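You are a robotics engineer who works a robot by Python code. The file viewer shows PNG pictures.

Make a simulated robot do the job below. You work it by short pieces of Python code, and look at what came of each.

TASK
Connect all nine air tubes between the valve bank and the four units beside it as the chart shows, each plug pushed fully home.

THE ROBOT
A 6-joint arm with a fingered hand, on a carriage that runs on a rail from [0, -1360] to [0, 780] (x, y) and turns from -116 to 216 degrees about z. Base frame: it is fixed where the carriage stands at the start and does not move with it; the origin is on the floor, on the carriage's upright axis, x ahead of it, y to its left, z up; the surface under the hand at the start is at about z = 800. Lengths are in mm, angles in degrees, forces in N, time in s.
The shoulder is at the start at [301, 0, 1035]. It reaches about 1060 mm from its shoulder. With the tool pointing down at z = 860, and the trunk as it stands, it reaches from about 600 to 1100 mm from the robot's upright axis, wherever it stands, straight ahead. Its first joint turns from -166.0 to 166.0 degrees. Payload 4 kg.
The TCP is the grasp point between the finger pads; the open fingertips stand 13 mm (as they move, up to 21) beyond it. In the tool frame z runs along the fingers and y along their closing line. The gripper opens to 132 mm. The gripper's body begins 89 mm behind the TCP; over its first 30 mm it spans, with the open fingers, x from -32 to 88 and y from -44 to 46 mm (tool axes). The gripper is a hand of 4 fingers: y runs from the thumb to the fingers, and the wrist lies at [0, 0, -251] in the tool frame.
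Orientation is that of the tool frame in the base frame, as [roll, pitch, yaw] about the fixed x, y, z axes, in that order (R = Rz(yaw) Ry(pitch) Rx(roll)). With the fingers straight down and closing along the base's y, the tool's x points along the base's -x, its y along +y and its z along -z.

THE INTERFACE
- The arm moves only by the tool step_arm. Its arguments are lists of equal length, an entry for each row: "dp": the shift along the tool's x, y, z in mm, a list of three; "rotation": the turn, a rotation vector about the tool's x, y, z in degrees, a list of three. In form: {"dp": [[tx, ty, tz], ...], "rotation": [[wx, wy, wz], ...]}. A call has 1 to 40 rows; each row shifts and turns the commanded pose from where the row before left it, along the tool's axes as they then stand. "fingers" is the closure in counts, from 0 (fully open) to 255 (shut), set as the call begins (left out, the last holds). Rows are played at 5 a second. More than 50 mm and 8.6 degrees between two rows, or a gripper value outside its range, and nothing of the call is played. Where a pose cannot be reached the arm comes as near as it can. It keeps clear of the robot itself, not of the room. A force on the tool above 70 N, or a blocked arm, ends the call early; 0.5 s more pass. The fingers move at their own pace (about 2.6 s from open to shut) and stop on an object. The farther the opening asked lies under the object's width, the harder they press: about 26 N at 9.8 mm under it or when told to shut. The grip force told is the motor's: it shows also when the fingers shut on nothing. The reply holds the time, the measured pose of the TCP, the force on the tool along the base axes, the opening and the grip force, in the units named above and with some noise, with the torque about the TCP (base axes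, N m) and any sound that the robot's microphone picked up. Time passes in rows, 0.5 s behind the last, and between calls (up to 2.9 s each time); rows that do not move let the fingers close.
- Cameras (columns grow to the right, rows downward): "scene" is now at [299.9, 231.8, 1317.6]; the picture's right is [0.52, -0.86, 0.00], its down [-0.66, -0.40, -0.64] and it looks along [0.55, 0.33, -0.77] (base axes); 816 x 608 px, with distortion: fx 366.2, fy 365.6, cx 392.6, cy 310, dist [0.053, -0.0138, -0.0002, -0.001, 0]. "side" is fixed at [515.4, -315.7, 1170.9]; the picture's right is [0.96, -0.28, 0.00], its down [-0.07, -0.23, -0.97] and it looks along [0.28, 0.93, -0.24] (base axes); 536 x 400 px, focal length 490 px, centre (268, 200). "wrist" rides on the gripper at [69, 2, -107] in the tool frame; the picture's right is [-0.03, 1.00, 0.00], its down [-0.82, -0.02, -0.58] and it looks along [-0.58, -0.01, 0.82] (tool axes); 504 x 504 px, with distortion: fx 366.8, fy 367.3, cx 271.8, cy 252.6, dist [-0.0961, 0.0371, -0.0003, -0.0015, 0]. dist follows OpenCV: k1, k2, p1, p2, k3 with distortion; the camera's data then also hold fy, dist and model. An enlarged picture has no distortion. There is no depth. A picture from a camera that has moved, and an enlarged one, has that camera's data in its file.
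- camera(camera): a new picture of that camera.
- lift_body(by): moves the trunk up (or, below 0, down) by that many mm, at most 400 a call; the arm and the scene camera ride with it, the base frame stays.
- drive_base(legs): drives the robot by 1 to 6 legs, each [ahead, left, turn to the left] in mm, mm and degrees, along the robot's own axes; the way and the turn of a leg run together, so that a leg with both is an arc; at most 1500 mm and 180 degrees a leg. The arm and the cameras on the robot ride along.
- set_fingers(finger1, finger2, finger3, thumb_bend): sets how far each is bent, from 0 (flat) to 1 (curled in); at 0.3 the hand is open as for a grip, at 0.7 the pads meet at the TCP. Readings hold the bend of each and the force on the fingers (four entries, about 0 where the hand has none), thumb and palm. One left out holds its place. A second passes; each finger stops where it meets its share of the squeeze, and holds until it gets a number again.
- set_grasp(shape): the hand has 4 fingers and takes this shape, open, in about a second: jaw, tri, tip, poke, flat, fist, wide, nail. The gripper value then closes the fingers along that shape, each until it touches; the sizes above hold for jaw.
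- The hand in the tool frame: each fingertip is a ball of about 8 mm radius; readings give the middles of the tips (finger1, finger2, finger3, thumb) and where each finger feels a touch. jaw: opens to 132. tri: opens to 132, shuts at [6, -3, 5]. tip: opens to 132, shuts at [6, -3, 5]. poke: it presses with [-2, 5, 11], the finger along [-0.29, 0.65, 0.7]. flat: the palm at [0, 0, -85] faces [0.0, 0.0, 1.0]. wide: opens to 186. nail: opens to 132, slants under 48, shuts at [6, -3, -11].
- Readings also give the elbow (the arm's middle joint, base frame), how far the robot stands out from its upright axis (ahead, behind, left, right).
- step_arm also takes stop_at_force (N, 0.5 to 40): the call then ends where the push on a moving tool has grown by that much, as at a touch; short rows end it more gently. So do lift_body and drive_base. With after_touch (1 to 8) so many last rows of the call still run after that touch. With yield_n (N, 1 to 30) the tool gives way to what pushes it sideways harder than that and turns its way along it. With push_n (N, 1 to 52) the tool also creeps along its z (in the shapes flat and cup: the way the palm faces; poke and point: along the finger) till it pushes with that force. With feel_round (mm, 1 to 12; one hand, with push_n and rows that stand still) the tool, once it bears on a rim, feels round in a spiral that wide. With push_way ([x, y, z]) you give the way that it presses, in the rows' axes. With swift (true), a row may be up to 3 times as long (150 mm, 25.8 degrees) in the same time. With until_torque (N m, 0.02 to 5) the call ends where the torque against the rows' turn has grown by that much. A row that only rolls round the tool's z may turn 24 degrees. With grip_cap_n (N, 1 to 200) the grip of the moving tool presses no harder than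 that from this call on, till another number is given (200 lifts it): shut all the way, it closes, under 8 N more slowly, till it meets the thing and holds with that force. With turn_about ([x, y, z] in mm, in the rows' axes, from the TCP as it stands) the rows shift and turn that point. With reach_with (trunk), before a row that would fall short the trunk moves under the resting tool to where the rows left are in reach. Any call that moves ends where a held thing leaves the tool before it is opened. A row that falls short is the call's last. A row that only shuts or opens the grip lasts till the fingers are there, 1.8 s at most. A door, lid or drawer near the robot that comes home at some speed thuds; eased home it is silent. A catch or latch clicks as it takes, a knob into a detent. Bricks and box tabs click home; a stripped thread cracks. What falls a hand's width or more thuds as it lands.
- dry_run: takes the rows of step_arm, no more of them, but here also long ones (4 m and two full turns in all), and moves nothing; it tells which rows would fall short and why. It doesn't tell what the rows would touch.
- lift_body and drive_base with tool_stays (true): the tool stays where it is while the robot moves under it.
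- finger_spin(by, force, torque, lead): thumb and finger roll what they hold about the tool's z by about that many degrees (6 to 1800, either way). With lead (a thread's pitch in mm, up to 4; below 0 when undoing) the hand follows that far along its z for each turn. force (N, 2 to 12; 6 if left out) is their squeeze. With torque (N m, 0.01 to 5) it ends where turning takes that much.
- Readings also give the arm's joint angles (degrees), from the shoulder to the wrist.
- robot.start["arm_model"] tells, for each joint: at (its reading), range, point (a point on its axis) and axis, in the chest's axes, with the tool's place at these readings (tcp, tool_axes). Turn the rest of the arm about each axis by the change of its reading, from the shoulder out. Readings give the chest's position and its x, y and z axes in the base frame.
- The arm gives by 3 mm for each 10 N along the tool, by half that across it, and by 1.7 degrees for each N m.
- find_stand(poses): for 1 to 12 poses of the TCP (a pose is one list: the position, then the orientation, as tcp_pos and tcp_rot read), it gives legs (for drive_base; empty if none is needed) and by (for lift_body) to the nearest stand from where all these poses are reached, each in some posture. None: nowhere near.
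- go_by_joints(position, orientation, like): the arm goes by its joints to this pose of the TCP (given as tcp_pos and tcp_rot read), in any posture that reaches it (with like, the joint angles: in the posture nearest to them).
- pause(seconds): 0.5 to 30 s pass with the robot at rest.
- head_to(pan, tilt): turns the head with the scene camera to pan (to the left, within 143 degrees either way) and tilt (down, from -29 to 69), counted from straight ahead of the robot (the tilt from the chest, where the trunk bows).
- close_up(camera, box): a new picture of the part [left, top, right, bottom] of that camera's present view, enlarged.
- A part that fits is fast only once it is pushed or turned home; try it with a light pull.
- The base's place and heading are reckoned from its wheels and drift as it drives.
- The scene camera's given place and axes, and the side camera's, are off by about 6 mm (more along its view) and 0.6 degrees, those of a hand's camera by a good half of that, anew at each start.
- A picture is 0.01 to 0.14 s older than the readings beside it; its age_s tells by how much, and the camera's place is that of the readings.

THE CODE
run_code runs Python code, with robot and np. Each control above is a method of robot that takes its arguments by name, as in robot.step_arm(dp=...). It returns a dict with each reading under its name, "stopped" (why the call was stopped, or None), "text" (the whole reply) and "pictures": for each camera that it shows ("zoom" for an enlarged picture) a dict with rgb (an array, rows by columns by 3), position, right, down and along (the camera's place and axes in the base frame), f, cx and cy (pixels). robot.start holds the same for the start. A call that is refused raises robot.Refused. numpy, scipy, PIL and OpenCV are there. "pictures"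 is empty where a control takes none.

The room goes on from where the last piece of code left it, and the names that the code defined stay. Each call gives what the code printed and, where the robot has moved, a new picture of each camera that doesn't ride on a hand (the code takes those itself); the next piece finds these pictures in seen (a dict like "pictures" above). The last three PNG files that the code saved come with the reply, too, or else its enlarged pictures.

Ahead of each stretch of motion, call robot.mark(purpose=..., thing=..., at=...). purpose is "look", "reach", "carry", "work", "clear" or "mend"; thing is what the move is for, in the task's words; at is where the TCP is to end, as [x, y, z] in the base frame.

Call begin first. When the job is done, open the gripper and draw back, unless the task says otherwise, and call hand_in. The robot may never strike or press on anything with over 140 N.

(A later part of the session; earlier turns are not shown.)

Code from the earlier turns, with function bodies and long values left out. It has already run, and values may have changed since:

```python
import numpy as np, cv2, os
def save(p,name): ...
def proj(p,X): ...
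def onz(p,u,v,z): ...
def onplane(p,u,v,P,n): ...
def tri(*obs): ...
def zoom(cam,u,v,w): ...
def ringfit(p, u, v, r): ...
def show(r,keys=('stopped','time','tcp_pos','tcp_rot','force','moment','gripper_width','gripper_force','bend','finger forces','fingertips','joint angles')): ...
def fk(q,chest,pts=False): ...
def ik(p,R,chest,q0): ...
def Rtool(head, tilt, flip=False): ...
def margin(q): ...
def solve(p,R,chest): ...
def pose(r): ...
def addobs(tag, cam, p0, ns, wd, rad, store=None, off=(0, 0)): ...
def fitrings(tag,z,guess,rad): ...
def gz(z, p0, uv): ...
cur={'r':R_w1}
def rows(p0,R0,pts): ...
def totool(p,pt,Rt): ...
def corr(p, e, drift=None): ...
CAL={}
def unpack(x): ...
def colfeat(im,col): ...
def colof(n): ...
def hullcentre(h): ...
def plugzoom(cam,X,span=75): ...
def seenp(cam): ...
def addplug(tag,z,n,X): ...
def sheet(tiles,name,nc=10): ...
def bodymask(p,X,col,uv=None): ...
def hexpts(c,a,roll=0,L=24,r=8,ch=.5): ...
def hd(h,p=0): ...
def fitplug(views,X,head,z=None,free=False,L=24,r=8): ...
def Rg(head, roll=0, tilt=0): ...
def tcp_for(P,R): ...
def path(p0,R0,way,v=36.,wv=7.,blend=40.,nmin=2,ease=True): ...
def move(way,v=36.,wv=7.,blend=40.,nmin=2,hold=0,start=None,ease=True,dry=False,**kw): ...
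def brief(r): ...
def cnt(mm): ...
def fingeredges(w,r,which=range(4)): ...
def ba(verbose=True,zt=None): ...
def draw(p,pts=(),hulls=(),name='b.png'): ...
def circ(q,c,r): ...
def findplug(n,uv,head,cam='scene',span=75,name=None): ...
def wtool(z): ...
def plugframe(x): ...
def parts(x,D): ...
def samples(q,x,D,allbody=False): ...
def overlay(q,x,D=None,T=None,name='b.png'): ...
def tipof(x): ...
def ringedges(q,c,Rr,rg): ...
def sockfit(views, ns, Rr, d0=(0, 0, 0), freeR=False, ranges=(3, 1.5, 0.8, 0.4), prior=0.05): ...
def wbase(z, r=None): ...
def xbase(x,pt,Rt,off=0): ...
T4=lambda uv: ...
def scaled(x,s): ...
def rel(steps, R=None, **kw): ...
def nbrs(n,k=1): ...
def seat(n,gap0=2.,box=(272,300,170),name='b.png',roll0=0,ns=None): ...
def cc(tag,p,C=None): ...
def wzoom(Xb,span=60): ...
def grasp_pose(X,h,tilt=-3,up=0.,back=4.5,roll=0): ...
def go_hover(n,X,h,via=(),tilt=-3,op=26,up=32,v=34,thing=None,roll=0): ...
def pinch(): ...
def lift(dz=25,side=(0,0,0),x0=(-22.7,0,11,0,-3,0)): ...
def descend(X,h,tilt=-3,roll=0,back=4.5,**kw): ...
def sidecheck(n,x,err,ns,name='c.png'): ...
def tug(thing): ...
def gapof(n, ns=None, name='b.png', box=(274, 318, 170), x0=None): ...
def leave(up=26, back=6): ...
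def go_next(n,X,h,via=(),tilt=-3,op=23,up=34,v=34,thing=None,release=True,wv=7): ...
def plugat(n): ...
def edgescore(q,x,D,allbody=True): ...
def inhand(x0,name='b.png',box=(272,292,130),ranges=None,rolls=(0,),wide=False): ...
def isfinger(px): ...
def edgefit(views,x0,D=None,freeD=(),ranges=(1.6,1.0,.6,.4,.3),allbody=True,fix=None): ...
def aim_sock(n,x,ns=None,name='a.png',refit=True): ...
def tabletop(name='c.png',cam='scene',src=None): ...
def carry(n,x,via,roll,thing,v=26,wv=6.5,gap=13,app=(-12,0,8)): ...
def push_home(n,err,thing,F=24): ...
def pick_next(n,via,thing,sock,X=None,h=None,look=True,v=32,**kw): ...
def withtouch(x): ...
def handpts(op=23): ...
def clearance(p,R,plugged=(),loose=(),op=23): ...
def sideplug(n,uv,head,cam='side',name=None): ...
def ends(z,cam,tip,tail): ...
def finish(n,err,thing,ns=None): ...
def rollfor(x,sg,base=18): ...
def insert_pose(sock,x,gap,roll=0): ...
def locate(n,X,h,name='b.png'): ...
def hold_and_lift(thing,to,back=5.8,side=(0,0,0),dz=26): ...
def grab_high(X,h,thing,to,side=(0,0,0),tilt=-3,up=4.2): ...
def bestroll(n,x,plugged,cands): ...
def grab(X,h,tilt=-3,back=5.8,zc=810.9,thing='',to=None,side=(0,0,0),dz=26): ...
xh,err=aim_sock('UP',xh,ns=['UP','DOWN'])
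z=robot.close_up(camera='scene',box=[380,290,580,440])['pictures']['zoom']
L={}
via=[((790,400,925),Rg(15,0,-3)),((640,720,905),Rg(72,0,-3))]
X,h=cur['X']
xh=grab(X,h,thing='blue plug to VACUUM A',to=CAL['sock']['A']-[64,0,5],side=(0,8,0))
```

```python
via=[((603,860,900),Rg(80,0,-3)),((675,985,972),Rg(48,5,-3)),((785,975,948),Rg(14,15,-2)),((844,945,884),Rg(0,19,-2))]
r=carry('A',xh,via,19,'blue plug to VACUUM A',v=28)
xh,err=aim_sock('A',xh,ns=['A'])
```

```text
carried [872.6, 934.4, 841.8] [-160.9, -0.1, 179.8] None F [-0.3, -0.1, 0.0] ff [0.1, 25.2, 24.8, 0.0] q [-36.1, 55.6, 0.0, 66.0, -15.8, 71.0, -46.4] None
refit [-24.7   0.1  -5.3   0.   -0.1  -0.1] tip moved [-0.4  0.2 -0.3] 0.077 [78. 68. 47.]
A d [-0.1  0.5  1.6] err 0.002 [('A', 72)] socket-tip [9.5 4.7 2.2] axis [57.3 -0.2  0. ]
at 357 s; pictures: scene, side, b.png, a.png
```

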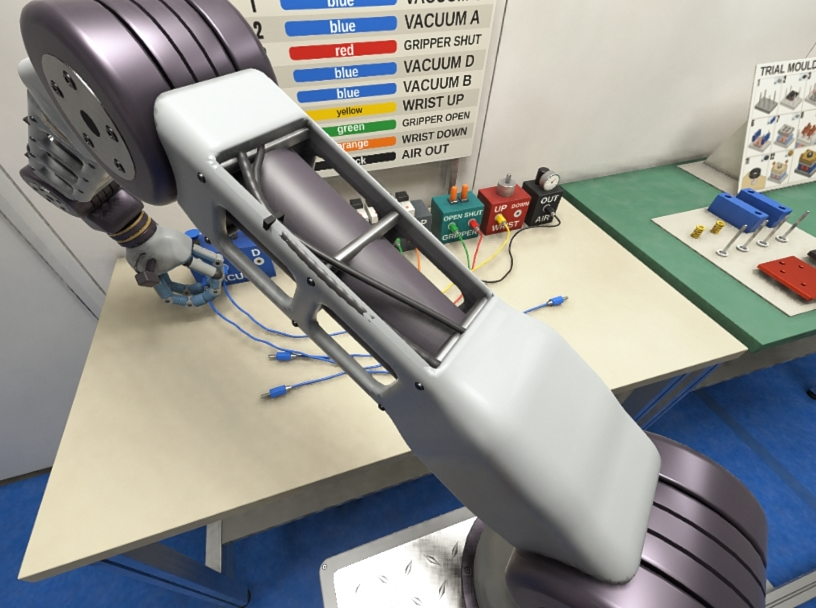

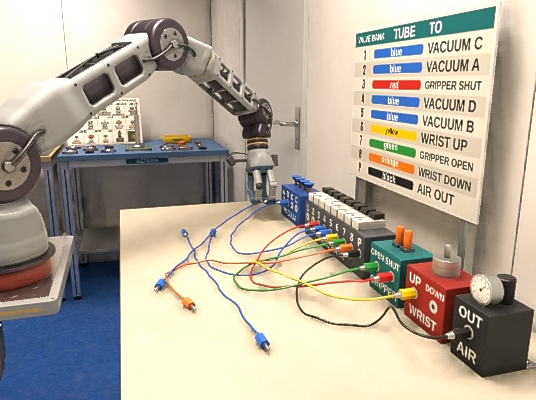

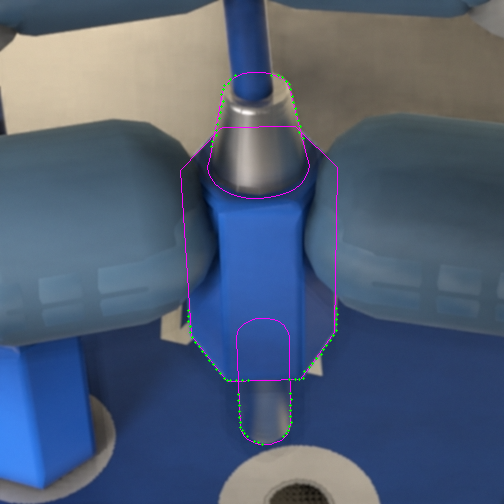

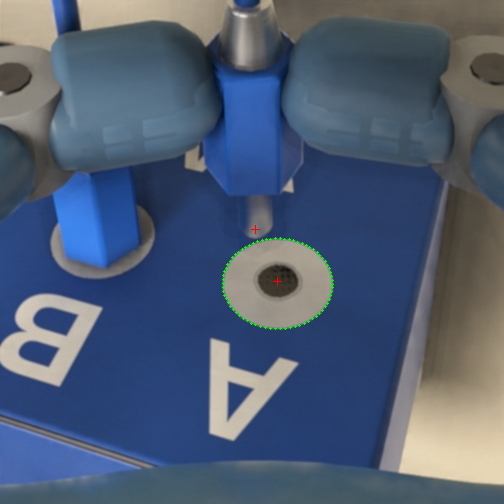

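```python
print(cur['aim'][0], cur['r']['tcp_pos'])
z=zoom('wrist',274,345,190); print(z['position'], wbase(z)['position'])
```

```text
[869.6 938.3 842.2] [872.6, 934.4, 841.8]
[803.8 970.8 942.5] [798.3 973.5 949.8]
at 357 s; pictures: 575_zoom.png
```

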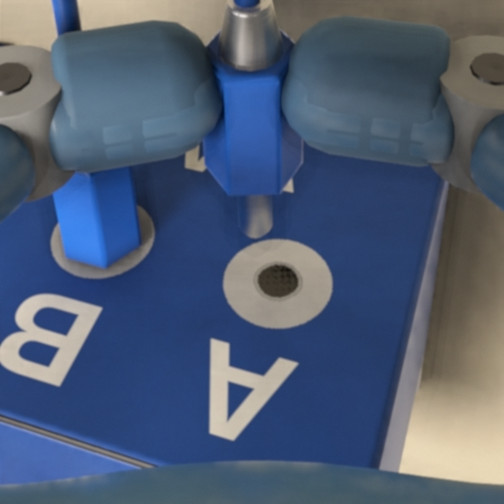

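```python
g=finish('A',err,'blue plug in VACUUM A',ns=['A']); print(cur['good'])
z=robot.close_up(camera='side',box=[135,215,265,325])['pictures']['zoom']; save(z,'a.png')
```

```text
push: adv [26.   5.4 -0.3] want 24.8 F [-2.2, -1.2, -0.2] heard snap stop stopped in row 17: ff [0.0, 26.3, 27.8, 0.0, 0.0, 0.0]
tug: moved [-0.2 -0.2  0.3] F [5.5, -1.17, -0.34] heard None
A gap -0.1 d [ 0.5  0.8 -1. ] 0.011
True
at 362 s; pictures: scene, side, c.png, a.png
```

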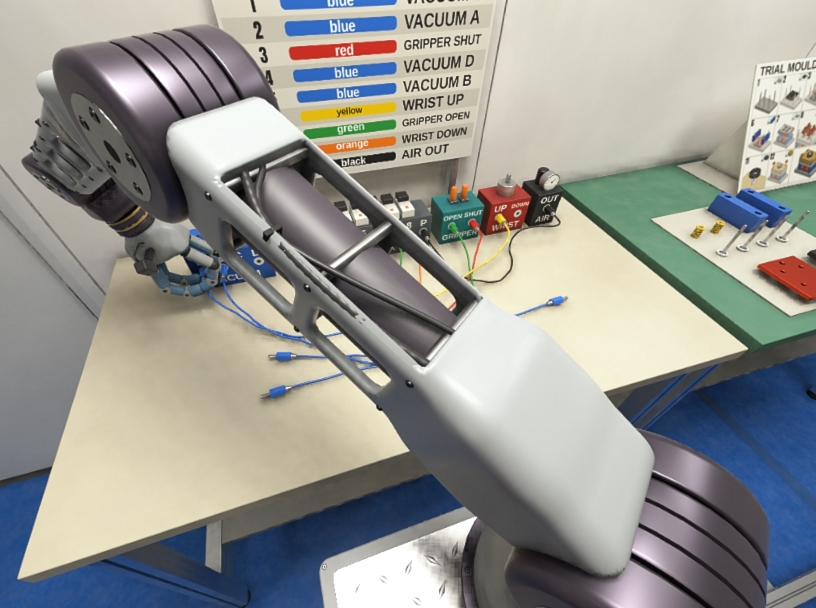

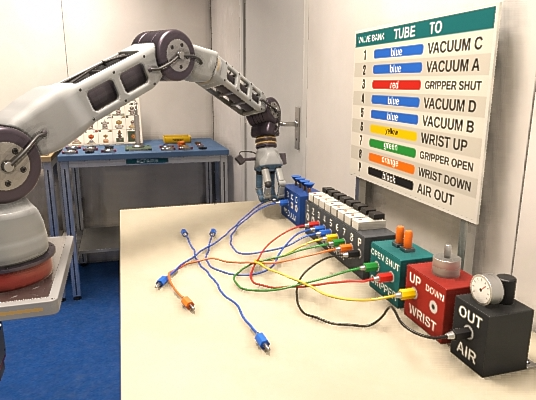

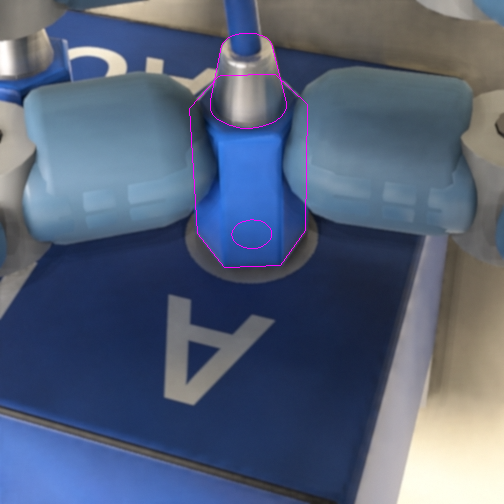

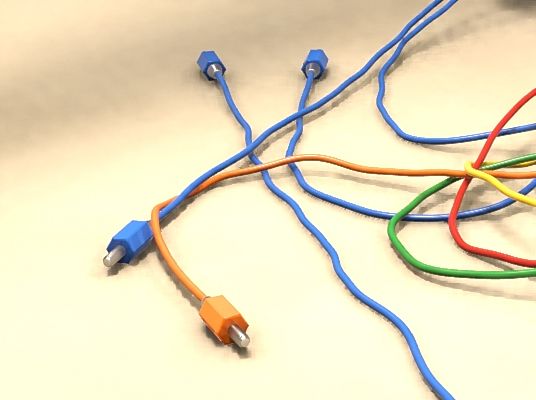

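```python
z=robot.close_up(camera='side',box=[145,255,215,320])['pictures']['zoom']; save(z,'a.png')
ps=cc('side',seenp('side'))
for n,uv,h in [('b4R',(162,283),-122),('orangeR',(187,303),-70),('b3R',(261,341),-86),('b3L',(184,231),93),('b2L',(213,231),74)]:
    try:
        X,hh,_=findplug(n,uv,h,cam='side'); L[n+'_s']=(X,hh)
    except Exception as e: print(n,e)
print(robot.start['arm_model'])
p0,R0=pose(cur['r'])
for P,h in [((560,400,845),-110),((535,380,845),-120),((500,290,845),-125),((490,230,850),-125),((587,551,803),-120)]:
    R=Rg(h,0,-3)
    mid=(np.array([700,560,950.]),Rg(-60,0,-3))
    dp,ro=rows(p0,R0,[mid,(np.array(P,float),R)])
    r=robot.dry_run(dp=dp,rotation=ro); print(P,r['text'][:300])
```

```text
b4R [569.4 549.7 807.3] head -117.5 err 0.67
orangeR [601.5 445.1 807.3] head -83.4 err 0.81
b3R [688.3 292.6 807.3] head -86.8 err 0.55
b3L [645.5 843.1 807.3] head 86.2 err 1.85
b2L [714.6 826.1 807.3] head 79.5 err 1.91
{'at': [-27.18, 9.85, 0.0, 105.69, -0.01, 64.45, -62.82], 'range': [[-164.0, 164.0], [-84.0, 118.0], [0.0, 0.0], [2.0, 147.0], [-164.0, 164.0], [-115.0, 115.0], [-172.0, 172.0]], 'point': [[0.0, 0.0, -162.5], [0.0, 0.0, 0.0], [19.4, 9.9, 125.3], [99.6, 51.2, 410.9], [211.6, 108.6, 395.2], [416.8, 214.0, 284.9], [416.8, 214.0, 214.9]], 'axis': [[0.0, 0.0, -1.0], [-0.4568, 0.8896, 0.0], [0.0, 0.0, 0.0], [-0.4568, 0.8896, 0.0], [0.8026, 0.4122, -0.4312], [-0.4568, 0.8895, -0.0001], [0.0001, -0.0001, -1.0]], 'slides': [False, False, False, False, False, False, False], 'tcp': [416.8, 214.0, 33.6], 'tool_axes': [[-1.0, 0.0, -0.0001], [0.0, 1.0, -0.0001], [0.0001, -0.0001, -1.0]]}
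(560, 400, 845) every row is in reach
fingertips at the last pose, as now bent (base frame): [[568.0, 415.0, 859.0], [563.0, 379.0, 855.0], [540.0, 387.0, 856.0], [558.0, 418.0, 859.0]]
(535, 380, 845) every row is in reach
fingertips at the last pose, as now bent (base frame): [[545.0, 393.0, 859.0], [534.0, 358.0, 855.0], [513.0, 370.0, 856.0], [536.0, 398.0, 859.0]]
(500, 290, 845) every row is in reach
fingertips at the last pose, as now bent (base frame): [[511.0, 302.0, 859.0], [497.0, 268.0, 855.0], [477.0, 282.0, 856.0], [503.0, 308.0, 859.0]]
(490, 230, 850) every row is in reach
fingertips at the last pose, as now bent (base frame): [[501.0, 242.0, 864.0], [487.0, 208.0, 861.0], [467.0, 222.0, 862.0], [493.0, 248.0, 864.0]]
(587, 551, 803) would fall short: row 2 (row 2: joint 3 at its end (1 is at the shoulder); short by 35.0 mm and 12.0 degrees; the last pose is in reach with the trunk moved by 100.0 mm; with reach_with the robot looks for a place from which the rows are in reach)
fingertips at the last pose, as now bent (base frame
at 362 s; pictures: scene, side, a.png
```

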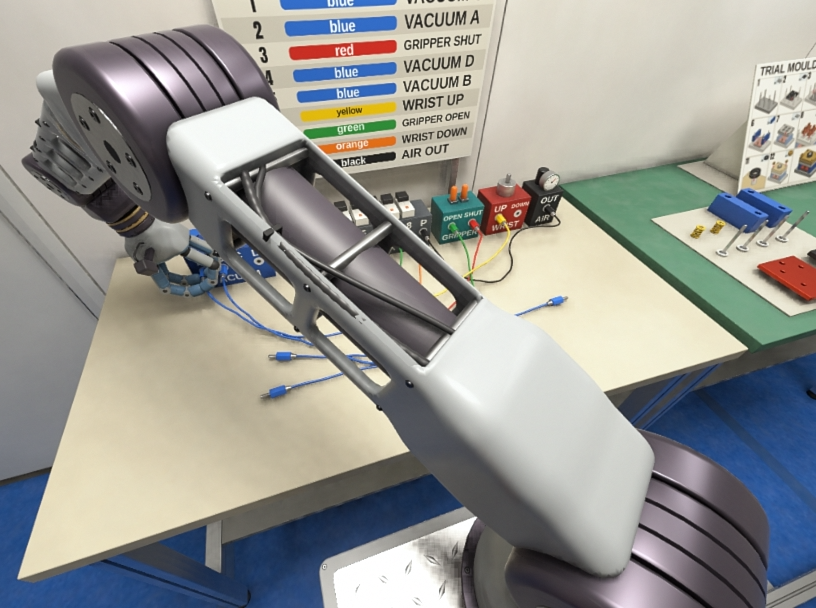

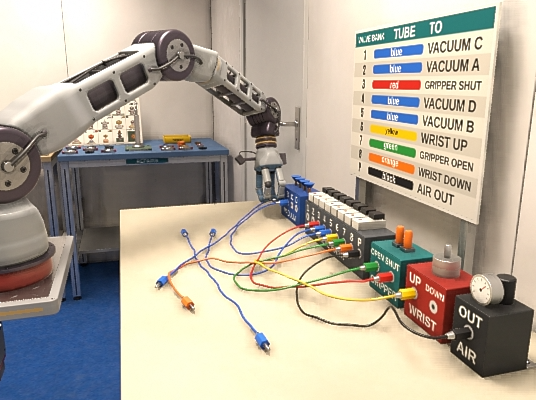

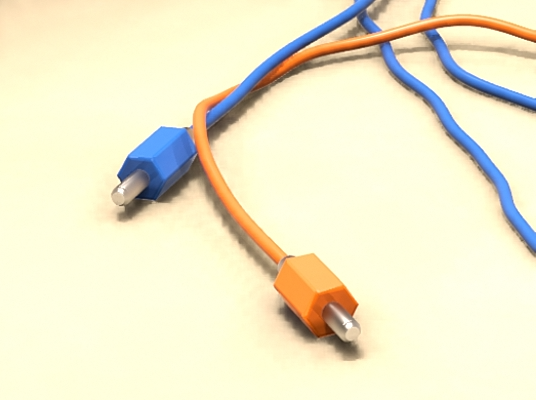

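```python
X,h=L['orangeR_s']
def reach(P,R,mid=None):
    p0,R0=pose(cur['r']); mid=mid or (np.array([720,560,950.]),Rg(-60,0,-3))
    dp,ro=rows(p0,R0,[mid,(np.array(P,float),R)]); t=robot.dry_run(dp=dp,rotation=ro)['text']; return t.split('\n')[0][:170]
for dx in (0,-5,-10,-15,-20):
    for up in (-1,34):
        p,R=grasp_pose(X+[dx,0,0],-78,-3,up,back=5.8); print(dx,up,p,reach(p,R))
for P,h in [((585,440,835),-90),((570,420,835),-100),((550,390,835),-110),((520,350,835),-115),((490,300,835),-120),((470,270,835),-120)]:
    print(P,reach(P,Rg(h,0,-3)))
```

```text
0 -1 [596.4 468.9 799.6] every row is in reach
0 34 [596.4 468.9 834.6] every row is in reach
-5 -1 [591.4 468.9 799.6] every row is in reach
-5 34 [591.4 468.9 834.6] every row is in reach
-10 -1 [586.4 468.9 799.6] every row is in reach
-10 34 [586.4 468.9 834.6] every row is in reach
-15 -1 [581.4 468.9 799.6] every row is in reach
-15 34 [581.4 468.9 834.6] every row is in reach
-20 -1 [576.4 468.9 799.6] every row is in reach
-20 34 [576.4 468.9 834.6] every row is in reach
(585, 440, 835) every row is in reach
(570, 420, 835) every row is in reach
(550, 390, 835) every row is in reach
(520, 350, 835) every row is in reach
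(490, 300, 835) every row is in reach
(470, 270, 835) every row is in reach
at 362 s; pictures: scene, side
```

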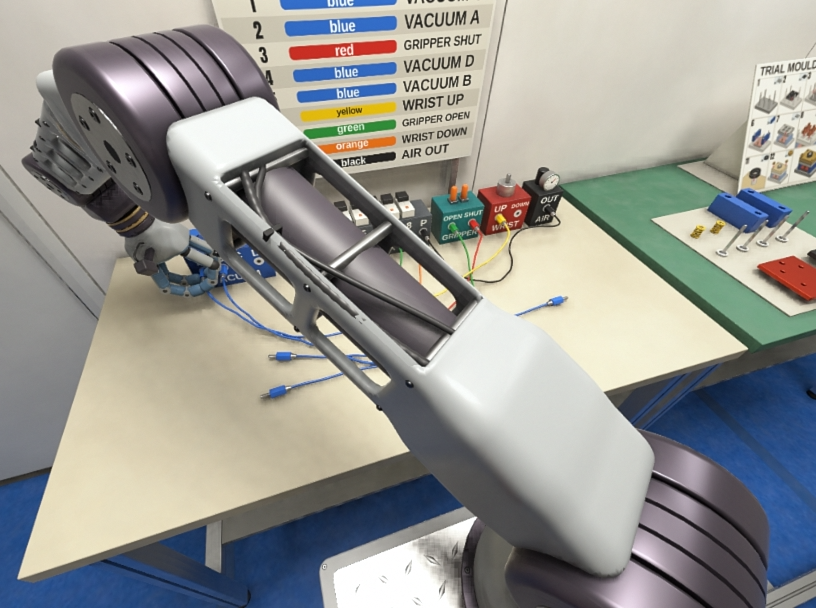

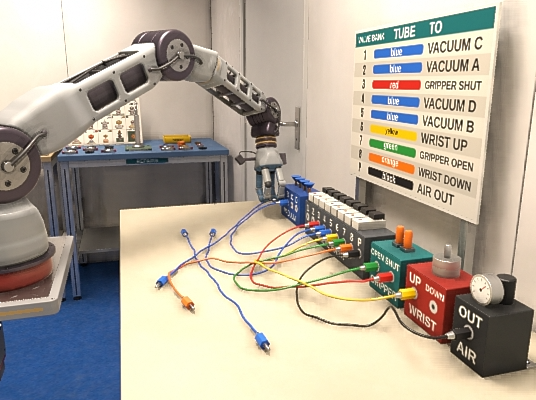

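```python
X=L['orangeR_s'][0]+[-1,0,0]; h=-79
via=[((790,820,925),Rg(-12,10,-3)),((650,560,905),Rg(-64,0,-3))]
X,h=go_next('orangeR',X,h,via=via,thing='orange plug',v=32); cur['X']=(X,h); print(cur['ok'])
p=robot.camera(camera='wrist')['pictures']['wrist']; save(p,'a.png')
```

```text
hover [596.8, 466.7, 834.1] [179.8, -2.9, 101.2] None F [-0.2, -0.5, 0.4] w 23.8 q [25.2, 17.5, 0.0, 143.2, 6.8, 21.1, -42.1]
orangeR edges [603.5 449.2 807.9] on table [603.6 448.8 807.3] vs prior [3.1 3.7] head -76.9 pitch -2.3 roll 1.0 err 0.059 [100.  61.  50.]
True
at 369 s; pictures: scene, side, b.png, a.png
```

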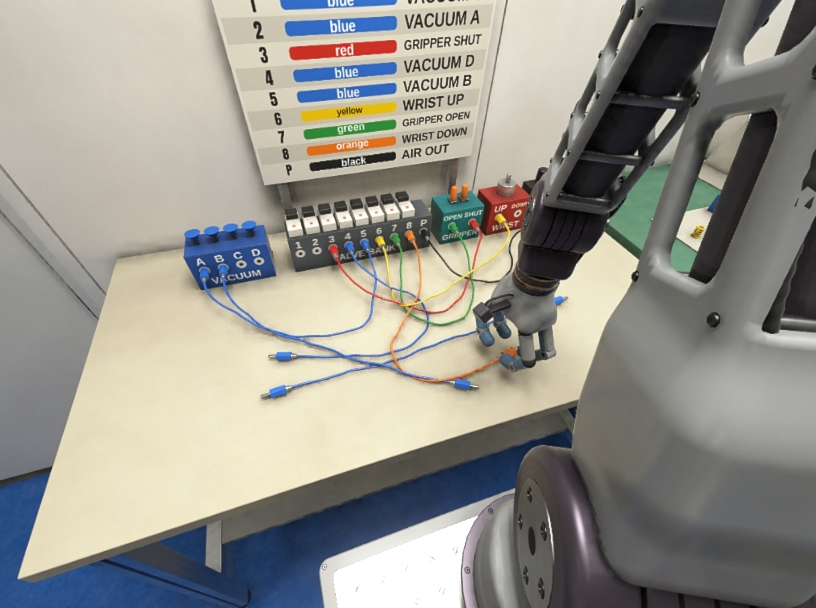

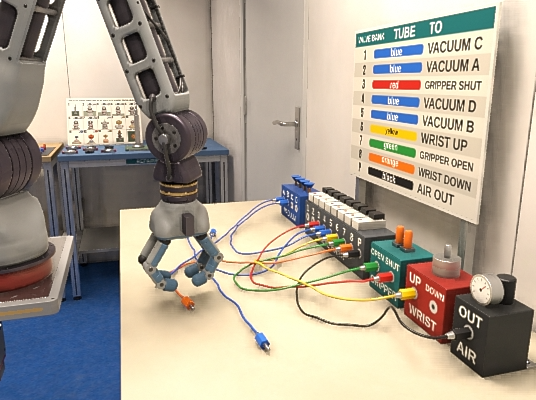

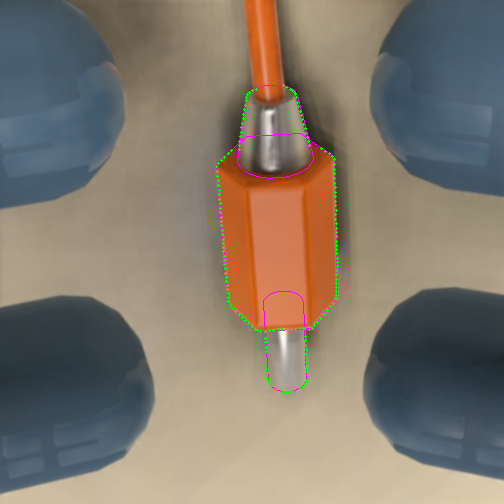

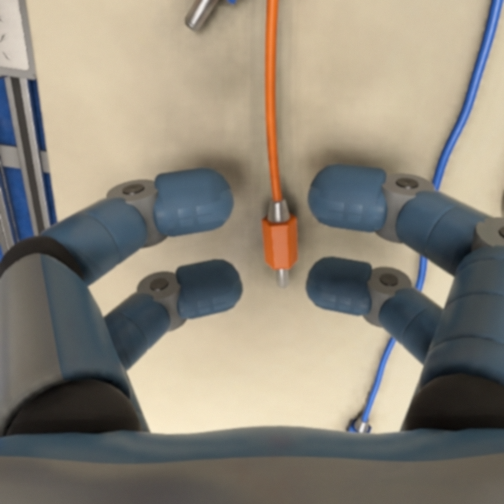

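```python
X,h=cur['X']
xh=grab(X,h,thing='orange plug to WRIST DOWN',to=CAL['sock']['DOWN']-[64,0,5],side=(-3,-6,0))
print(xh, cur['r']['joint angles'])
tabletop('a.png')
z=robot.close_up(camera='scene',box=[370,310,530,430])['pictures']['zoom']; save(z,'c.png')
```

```text
down: pinch z 810.4 F [-0.4, 0.3, 0.1] touch None
shut: [597.4, 473.0, 801.5] F [-0.4, 0.0, 1.7] ff [0.0, 2.8, 3.0, 0.0] g 5.0 tips [[-17.8, 12.5, -12.3], [-17.8, -12.0, -11.8]] touch [None, [-19.3, 7.1, -9.6], [-18.6, -7.4, -7.8], None]
lift: ff [0.0, 7.8, 7.5, 0.1] touch [None, [-17.0, 6.4, -6.8], [-17.3, -7.0, -5.6], None] None w 1.5
in hand [-26.2  -0.2  -6.4  -0.2  -1.3  -0. ] tip [-53.4  -0.1  -7. ] err 0.024 edges [100.  90.  54.]
[-26.2  -0.2  -6.4  -0.2  -1.3  -0. ] [24.8, 18.7, 0.0, 143.7, 6.9, 19.5, -43.8]
at 374 s; pictures: scene, side, b.png, a.png, c.png
```

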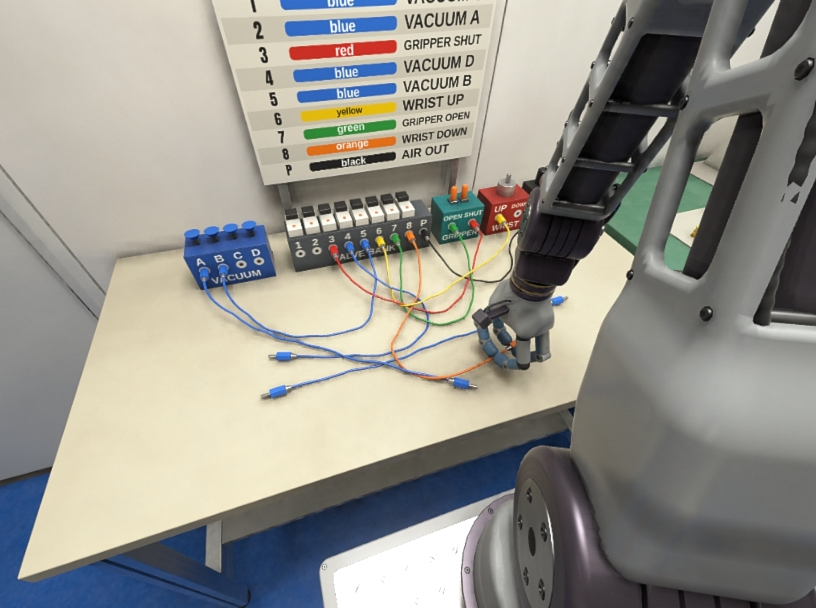

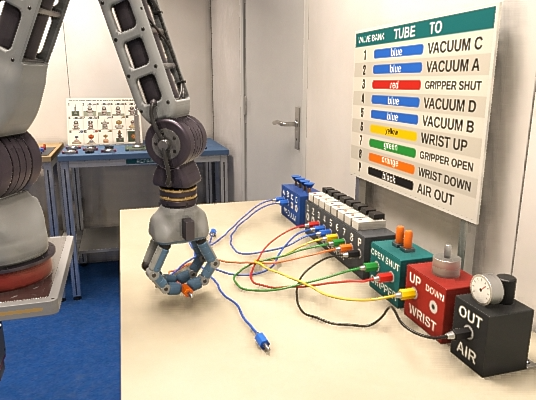

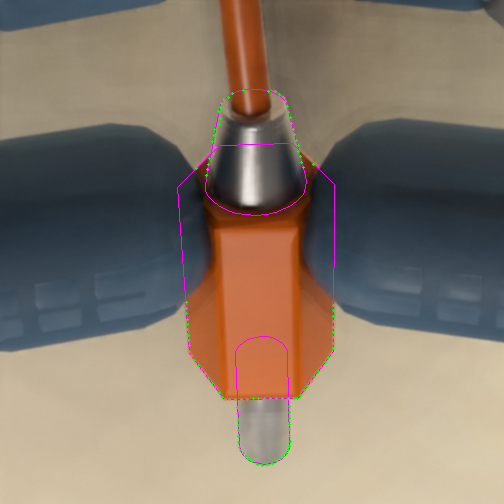

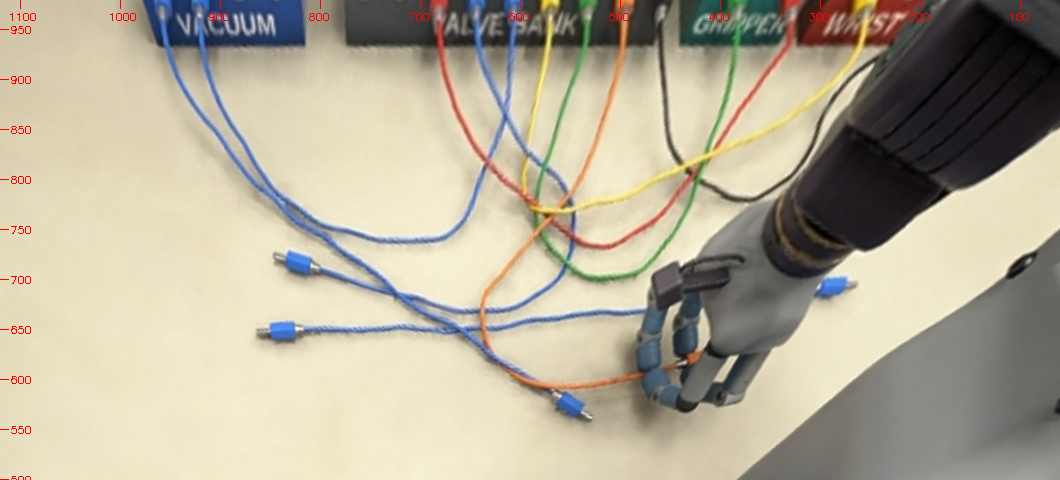

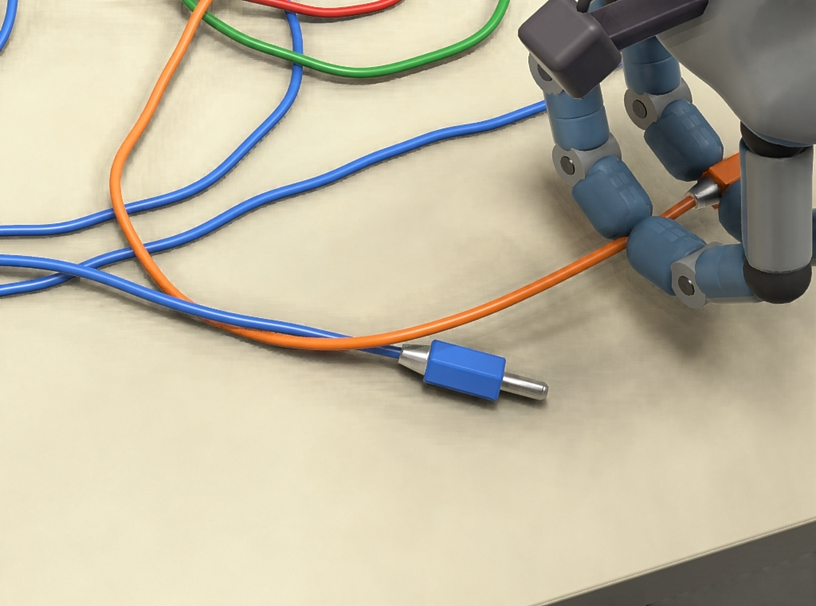

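```python
way=[((578,425,836),Rg(-88,0,-3)),((540,365,840),Rg(-100,0,-3)),((497,300,842),Rg(-106,0,-3))]
print(move(way,v=18,dry=True)['text'][:80])
robot.mark(purpose='carry',thing='orange plug to WRIST DOWN, drawing its tube off the blue plug',at=[497,300,842])
r=move(way,v=18,blend=24,hold=1); brief(r)
tabletop('a.png')
z=robot.close_up(camera='scene',box=[400,280,560,400])['pictures']['zoom']; save(z,'c.png')
z=robot.close_up(camera='side',box=[140,240,290,352])['pictures']['zoom']; save(z,'b.png')
```

```text
every row is in reach
fingertips at the last pose, as now bent (base frame): [[5
t 377.6 stop None tcp [495.5, 299.4, 841.4] [179.7, -3.2, 74.0] F [0.9, 1.3, -0.6] M [-0.03, 0.0, 0.01] w 0.7 26.5
  ff [0.1, 21.7, 22.0, 0.1, 0.0, 0.0] tips [[17.7, 4.7, -10.3], [-17.6, 12.3, -11.2], [-17.8, -12.0, -11.8], [17.7, -7.1, -10.9]] q [58.4, 18.9, 0.0, 138.1, 5.8, 25.0, -47.0]
   touch : [None, [-17.9, 7.6, -6.0], [-17.9, -7.5, -5.7], None]
at 378 s; pictures: scene, side, a.png, c.png, b.png
```

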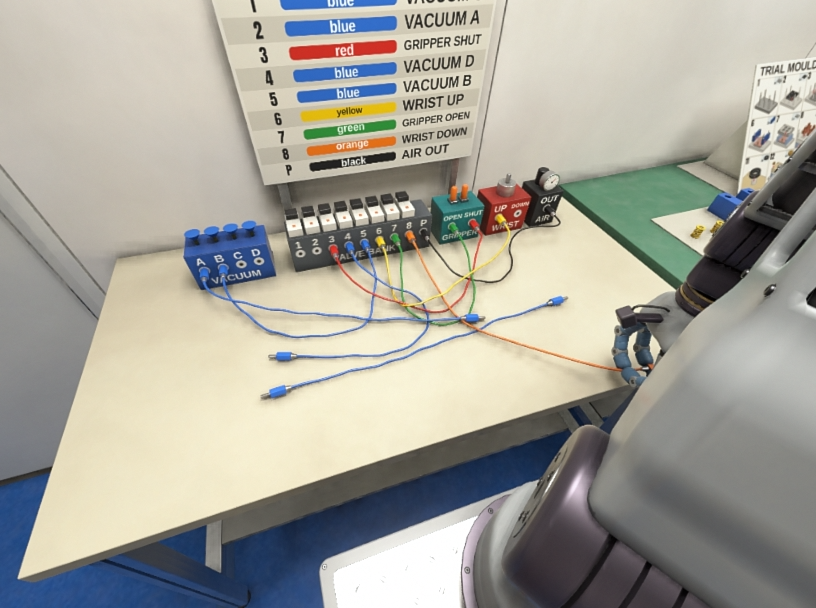

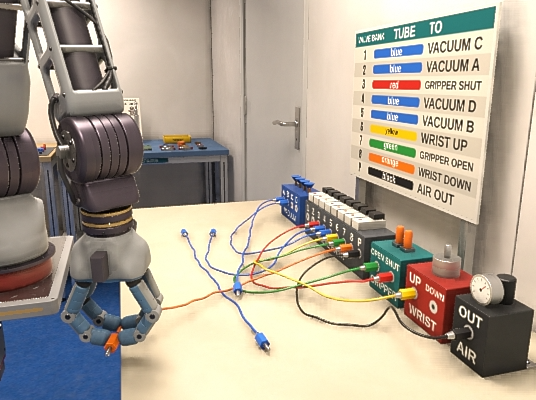

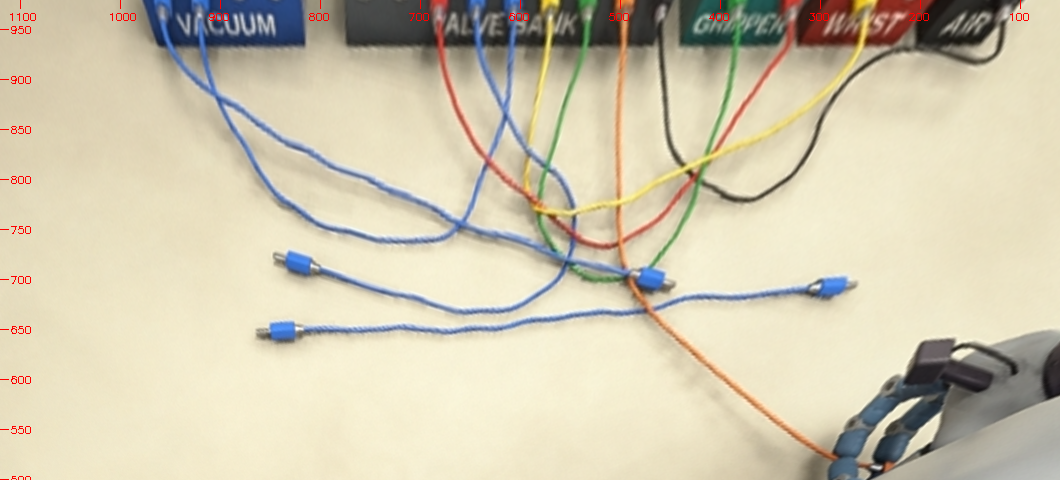

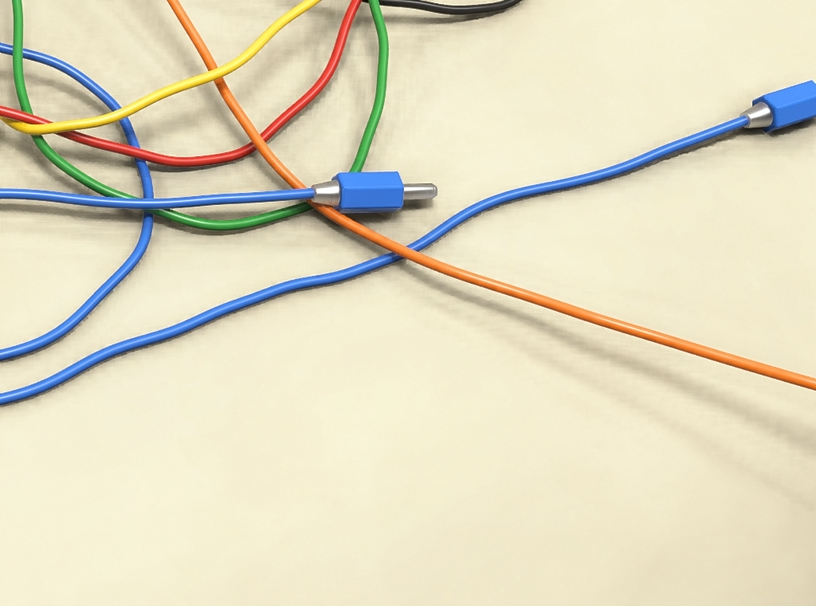

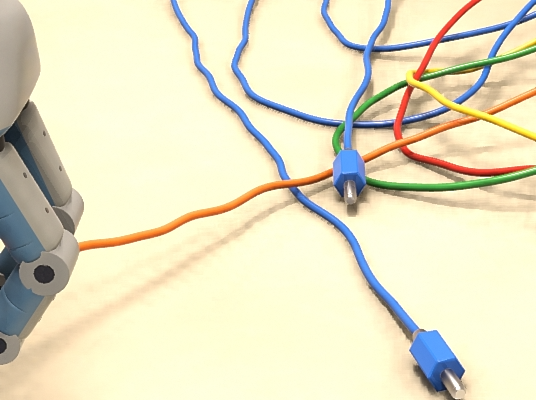

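```python
bestroll('DOWN',xh,['UP','OUT'],[0,-4,-8,-12])
via=[((560,258,885),Rg(-84,0,-3)),((680,226,905),Rg(-48,-2,-3)),((785,238,898),Rg(-14,-6,-2)),((840,246,880),Rg(0,-8,-2))]
r=carry('DOWN',xh,via,-8,'orange plug to WRIST DOWN',v=24)
xh,err=aim_sock('DOWN',xh,ns=['DOWN'])
z=robot.close_up(camera='scene',box=[420,270,540,360])['pictures']['zoom']; save(z,'c.png')
```

```text
[(0, -1.1), (-4, 1.7), (-8, 4.6), (-12, 7.5)]
carried [866.8, 249.2, 839.3] [172.1, -1.6, 179.8] None F [-0.6, 1.2, 0.1] ff [0.0, 22.9, 23.2, 0.0] q [33.8, 50.9, 0.0, 74.0, 6.6, 60.9, -126.5] None
refit [-26.7   0.   -6.4  -0.7  -2.1   0.9] tip moved [-0.5  0.4 -0.4] 0.06 [86. 27. 58.]
DOWN d [-2.  -0.2 -1.1] err 0.003 [('DOWN', 70)] socket-tip [11.7 -1.5  1. ] axis [57.3  0.2  0.6]
at 382 s; pictures: scene, side, b.png, a.png, c.png
```

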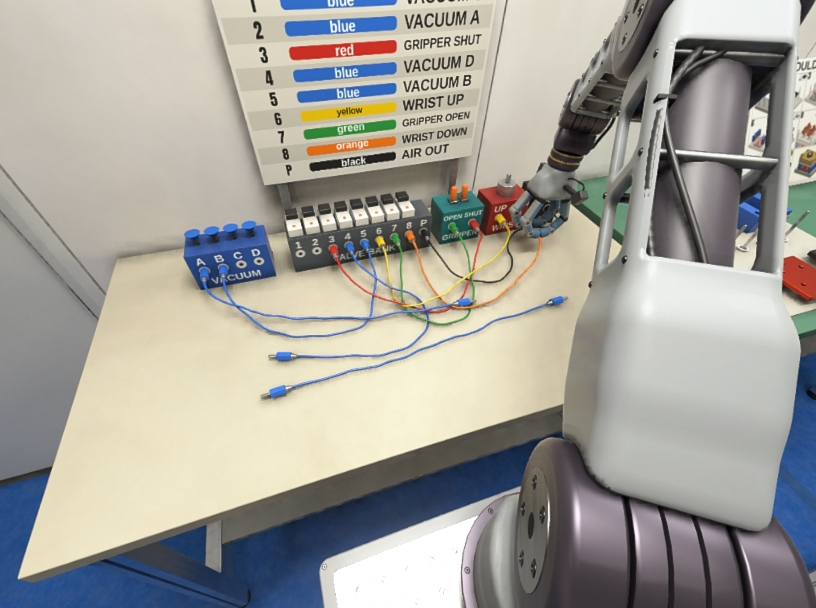

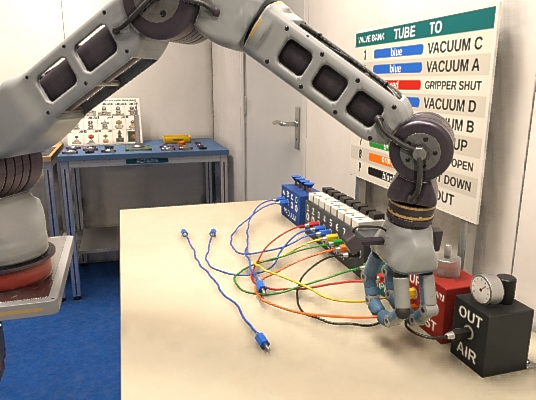

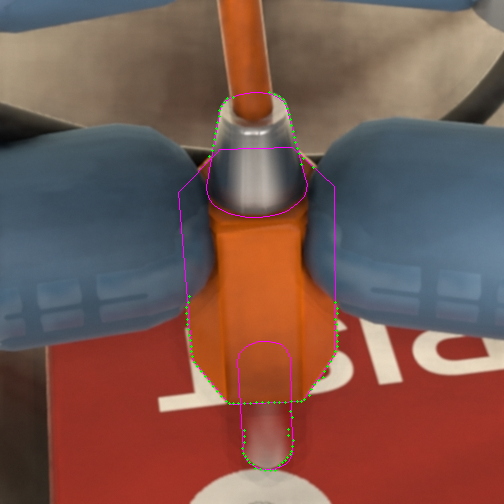

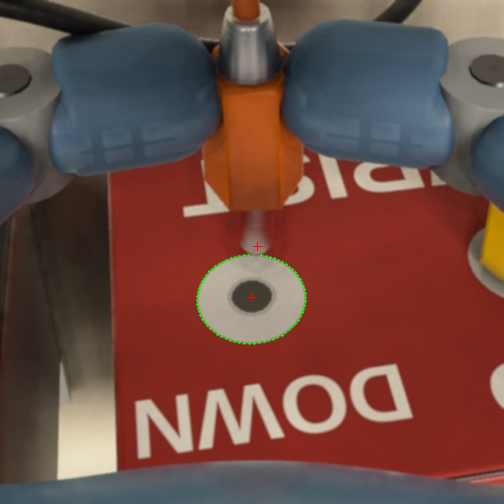

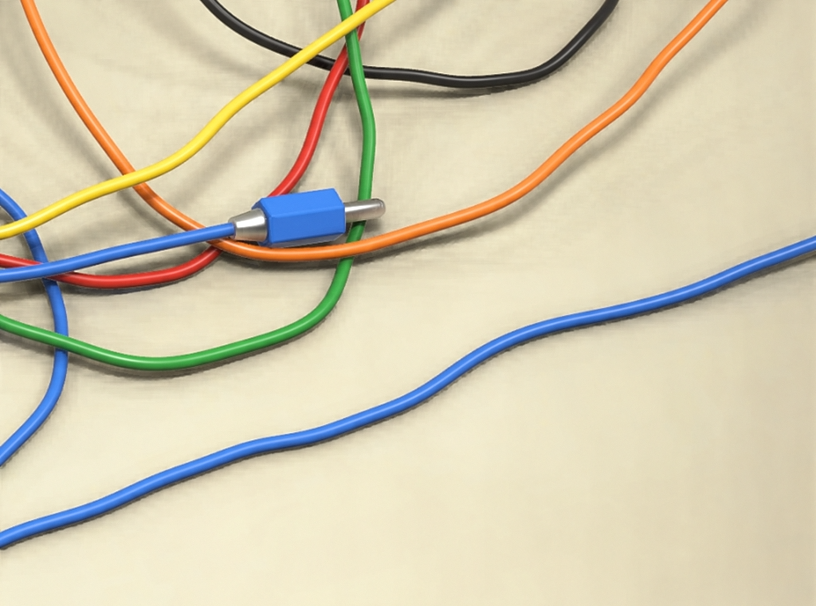

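```python
g=finish('DOWN',err,'orange plug in WRIST DOWN',ns=['DOWN']); print(cur['good'])
zs=robot.close_up(camera='scene',box=[430,275,510,335])['pictures']['zoom']; save(zs,'a.png')
zd=robot.close_up(camera='side',box=[230,255,310,315])['pictures']['zoom']; save(zd,'b.png')
```

```text
push: adv [29.3 -0.9  0.7] want 27.0 F [-3.3, 1.3, 0.7] heard snap stop stopped in row 17: ff [0.0, 25.6, 24.3, 0.0, 0.0, 0.0]
tug: moved [-0.2 -0.1  0.3] F [5.49, 1.58, -0.41] heard None
DOWN gap -0.1 d [-0.9  0.6 -1. ] 0.003
True
at 387 s; pictures: scene, side, c.png, a.png, b.png
```

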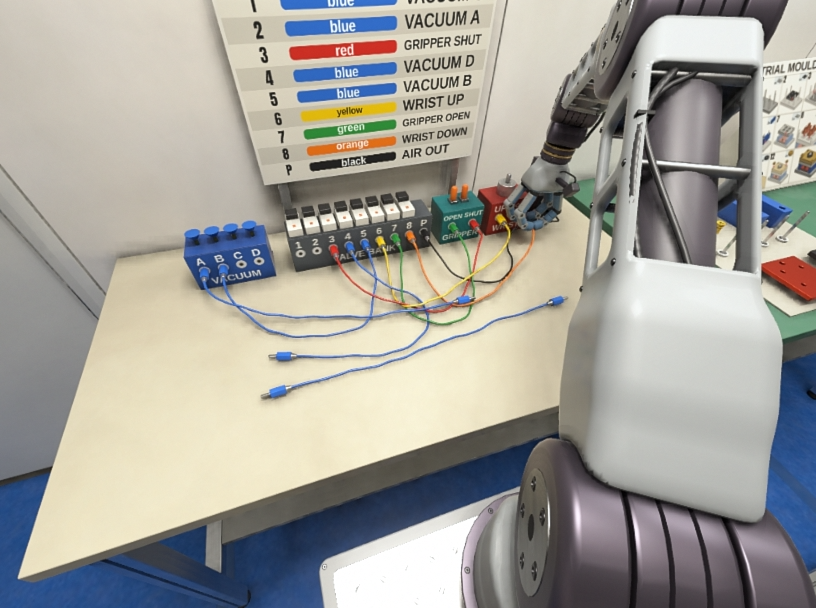

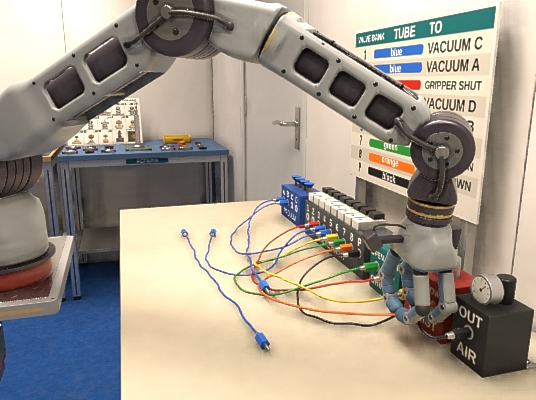

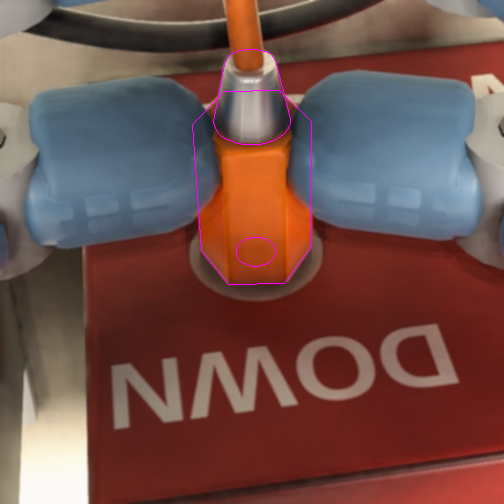

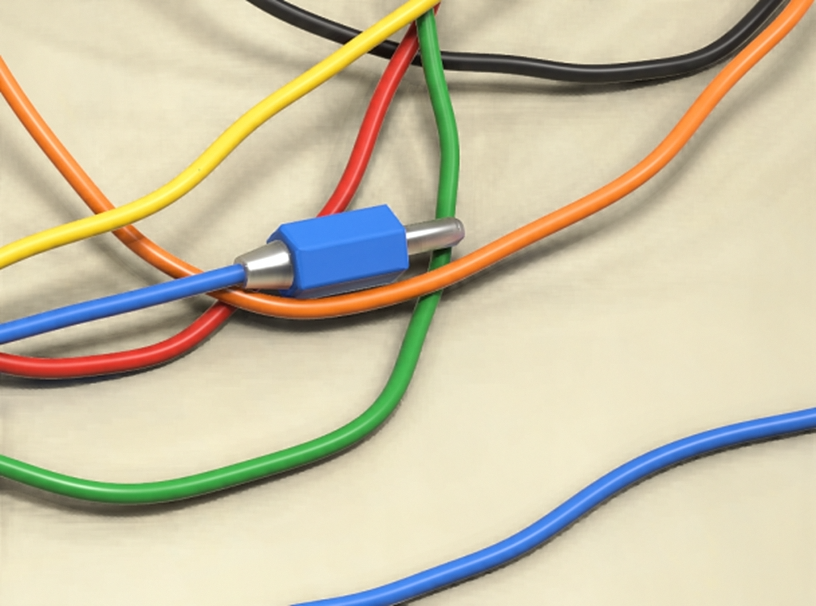

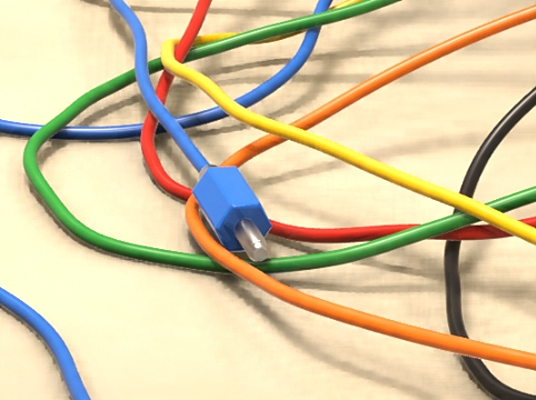

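```python
qs=cc('scene',zs); qd=cc('side',zd)
def ray(q,u,v):
    d=np.array(q['along'])+np.array(q['right'])*(u-q['cx'])/q['f']+np.array(q['down'])*(v-q['cy'])/q['f']; return np.array(q['position'],float),d/np.linalg.norm(d)
def tri2(qa,a,qb,b):
    (o1,d1),(o2,d2)=ray(qa,*a),ray(qb,*b); t=np.linalg.lstsq(np.c_[d1,-d2],o2-o1,rcond=None)[0]
    P1,P2=o1+d1*t[0],o2+d2*t[1]; return (P1+P2)/2,np.linalg.norm(P1-P2)
tip=tri2(qs,(460,232),qd,(258,252)); tail=tri2(qs,(245,273),qd,(206,172)); print(tip,tail)
a=tip[0]-tail[0]; print('len',np.linalg.norm(a),'head',np.degrees(np.arctan2(a[1],a[0])),'pitch',np.degrees(np.arcsin(a[2]/np.linalg.norm(a))))
def dens(P,n=12):
    P=np.array(P,float); return np.concatenate([np.linspace(P[i],P[i+1],n,endpoint=False) for i in range(len(P)-1)]+[P[-1:]])
def curve(A,B):
    B=dens(B); out=[]
    for a in A:
        c=[tri2(qs,a,qd,b) for b in B]; k=int(np.argmin([x[1] for x in c])); out.append(np.r_[c[k][0],c[k][1]])
    return np.array(out)
T={}
T['orange']=curve([(60,160),(130,240),(200,283),(240,297),(300,307),(370,298),(440,277),(520,243),(620,190)],[(536,12),(400,75),(300,125),(232,162),(200,195),(192,212),(200,237),(235,263),(300,298),(400,328),(536,357)])
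T['yellow']=curve([(20,250),(120,217),(190,175),(250,122),(340,60)],[(168,55),(185,72),(240,113),(330,147),(440,193),(536,232)])
T['red']=curve([(60,365),(170,350),(220,315),(335,205),(370,120)],[(165,85),(148,135),(155,172),(185,193),(275,228),(350,236),(450,232),(536,226)])
T['green']=curve([(130,493),(300,455),(390,400),(425,310),(447,180),(438,70)],[(30,160),(45,195),(95,242),(200,263),(280,265),(380,248),(460,220),(536,195)])
T['b4']=curve([(0,332),(100,305),(200,282)],[(118,0),(138,35),(142,85),(170,125),(203,166)])
for k in T: print(k); print(np.round(T[k],1))
```

```text
(array([742.5, 442.9, 808.5]), np.float64(0.1811076085016105)) (array([741.7, 490. , 811.8]), np.float64(0.3776919690724778))
len 47.18987896005045 head -88.98229142301304 pitch -4.067161707305401
orange
[[780.5 513.4 814.    0.7]
 [805.4 481.8 757.9   0.7]
 [777.4 479.  770.8   0. ]
 [766.4 475.5 776.6   0.4]
 [749.1 471.6 789.3   0.1]
 [738.7 462.8 799.6   0.1]
 [728.9 454.7 812.8   0.1]
 [736.2 433.1 808.8   0.2]
 [740.7 409.5 812.3   0. ]]
yellow
[[757.7 531.  815.4   0.1]
 [756.1 511.2 820.1   0.1]
 [761.2 494.4 821.7   0.1]
 [772.8 476.4 820.7   0.2]
 [783.  452.2 821.7   0.1]]
red
[[749.1 523.6 788.8   0. ]
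 [734.  508.1 803.7   0.1]
 [728.7 501.6 816.8   0.1]
 [727.8 481.9 841.6   0.3]
 [778.  445.7 807.7   0.2]]
green
[[719.9 519.7 780.5   0.5]
 [697.1 498.2 809.5   0. ]
 [710.7 472.  801.8   0.4]
 [731.6 454.7 801.3   0.6]
 [758.3 437.8 806.9   0.1]
 [782.2 429.6 814.    0.6]]
b4
[[739.1 542.3 814.4   0.1]
 [736.8 523.  818.1   0.1]
 [737.7 501.9 817.2   0. ]]
at 387 s; pictures: none, as the robot has not moved
```

```python
X=np.array([742.1,468.4,810.3]); h=-85
via=[((800,330,905),Rg(-32,-3,-4))]
Xl,hl=go_next('b4R',X,h,via=via,tilt=-7,op=22,up=40,thing='blue plug of the VACUUM A tube',v=26)
zw=wzoom(X+[0,15,0],130); save(zw,'a.png')
zd=robot.close_up(camera='side',box=[225,245,305,305])['pictures']['zoom']; save(zd,'c.png')
```

```text
hover [741.8, 489.7, 843.2] [-180.0, -6.9, 95.5] None F [0.0, 0.2, -0.3] w 22.9 q [16.7, 27.5, 0.0, 121.0, 11.4, 34.6, -31.1]
b4R edges [744.  470.4 812.9] on table [744.2 467.4 807.3] vs prior [ 2.1 -1. ] head -89.6 pitch -5.3 roll 2.3 err 0.061 [71. 78. 44.]
at 393 s; pictures: scene, side, b.png, a.png, c.png
```

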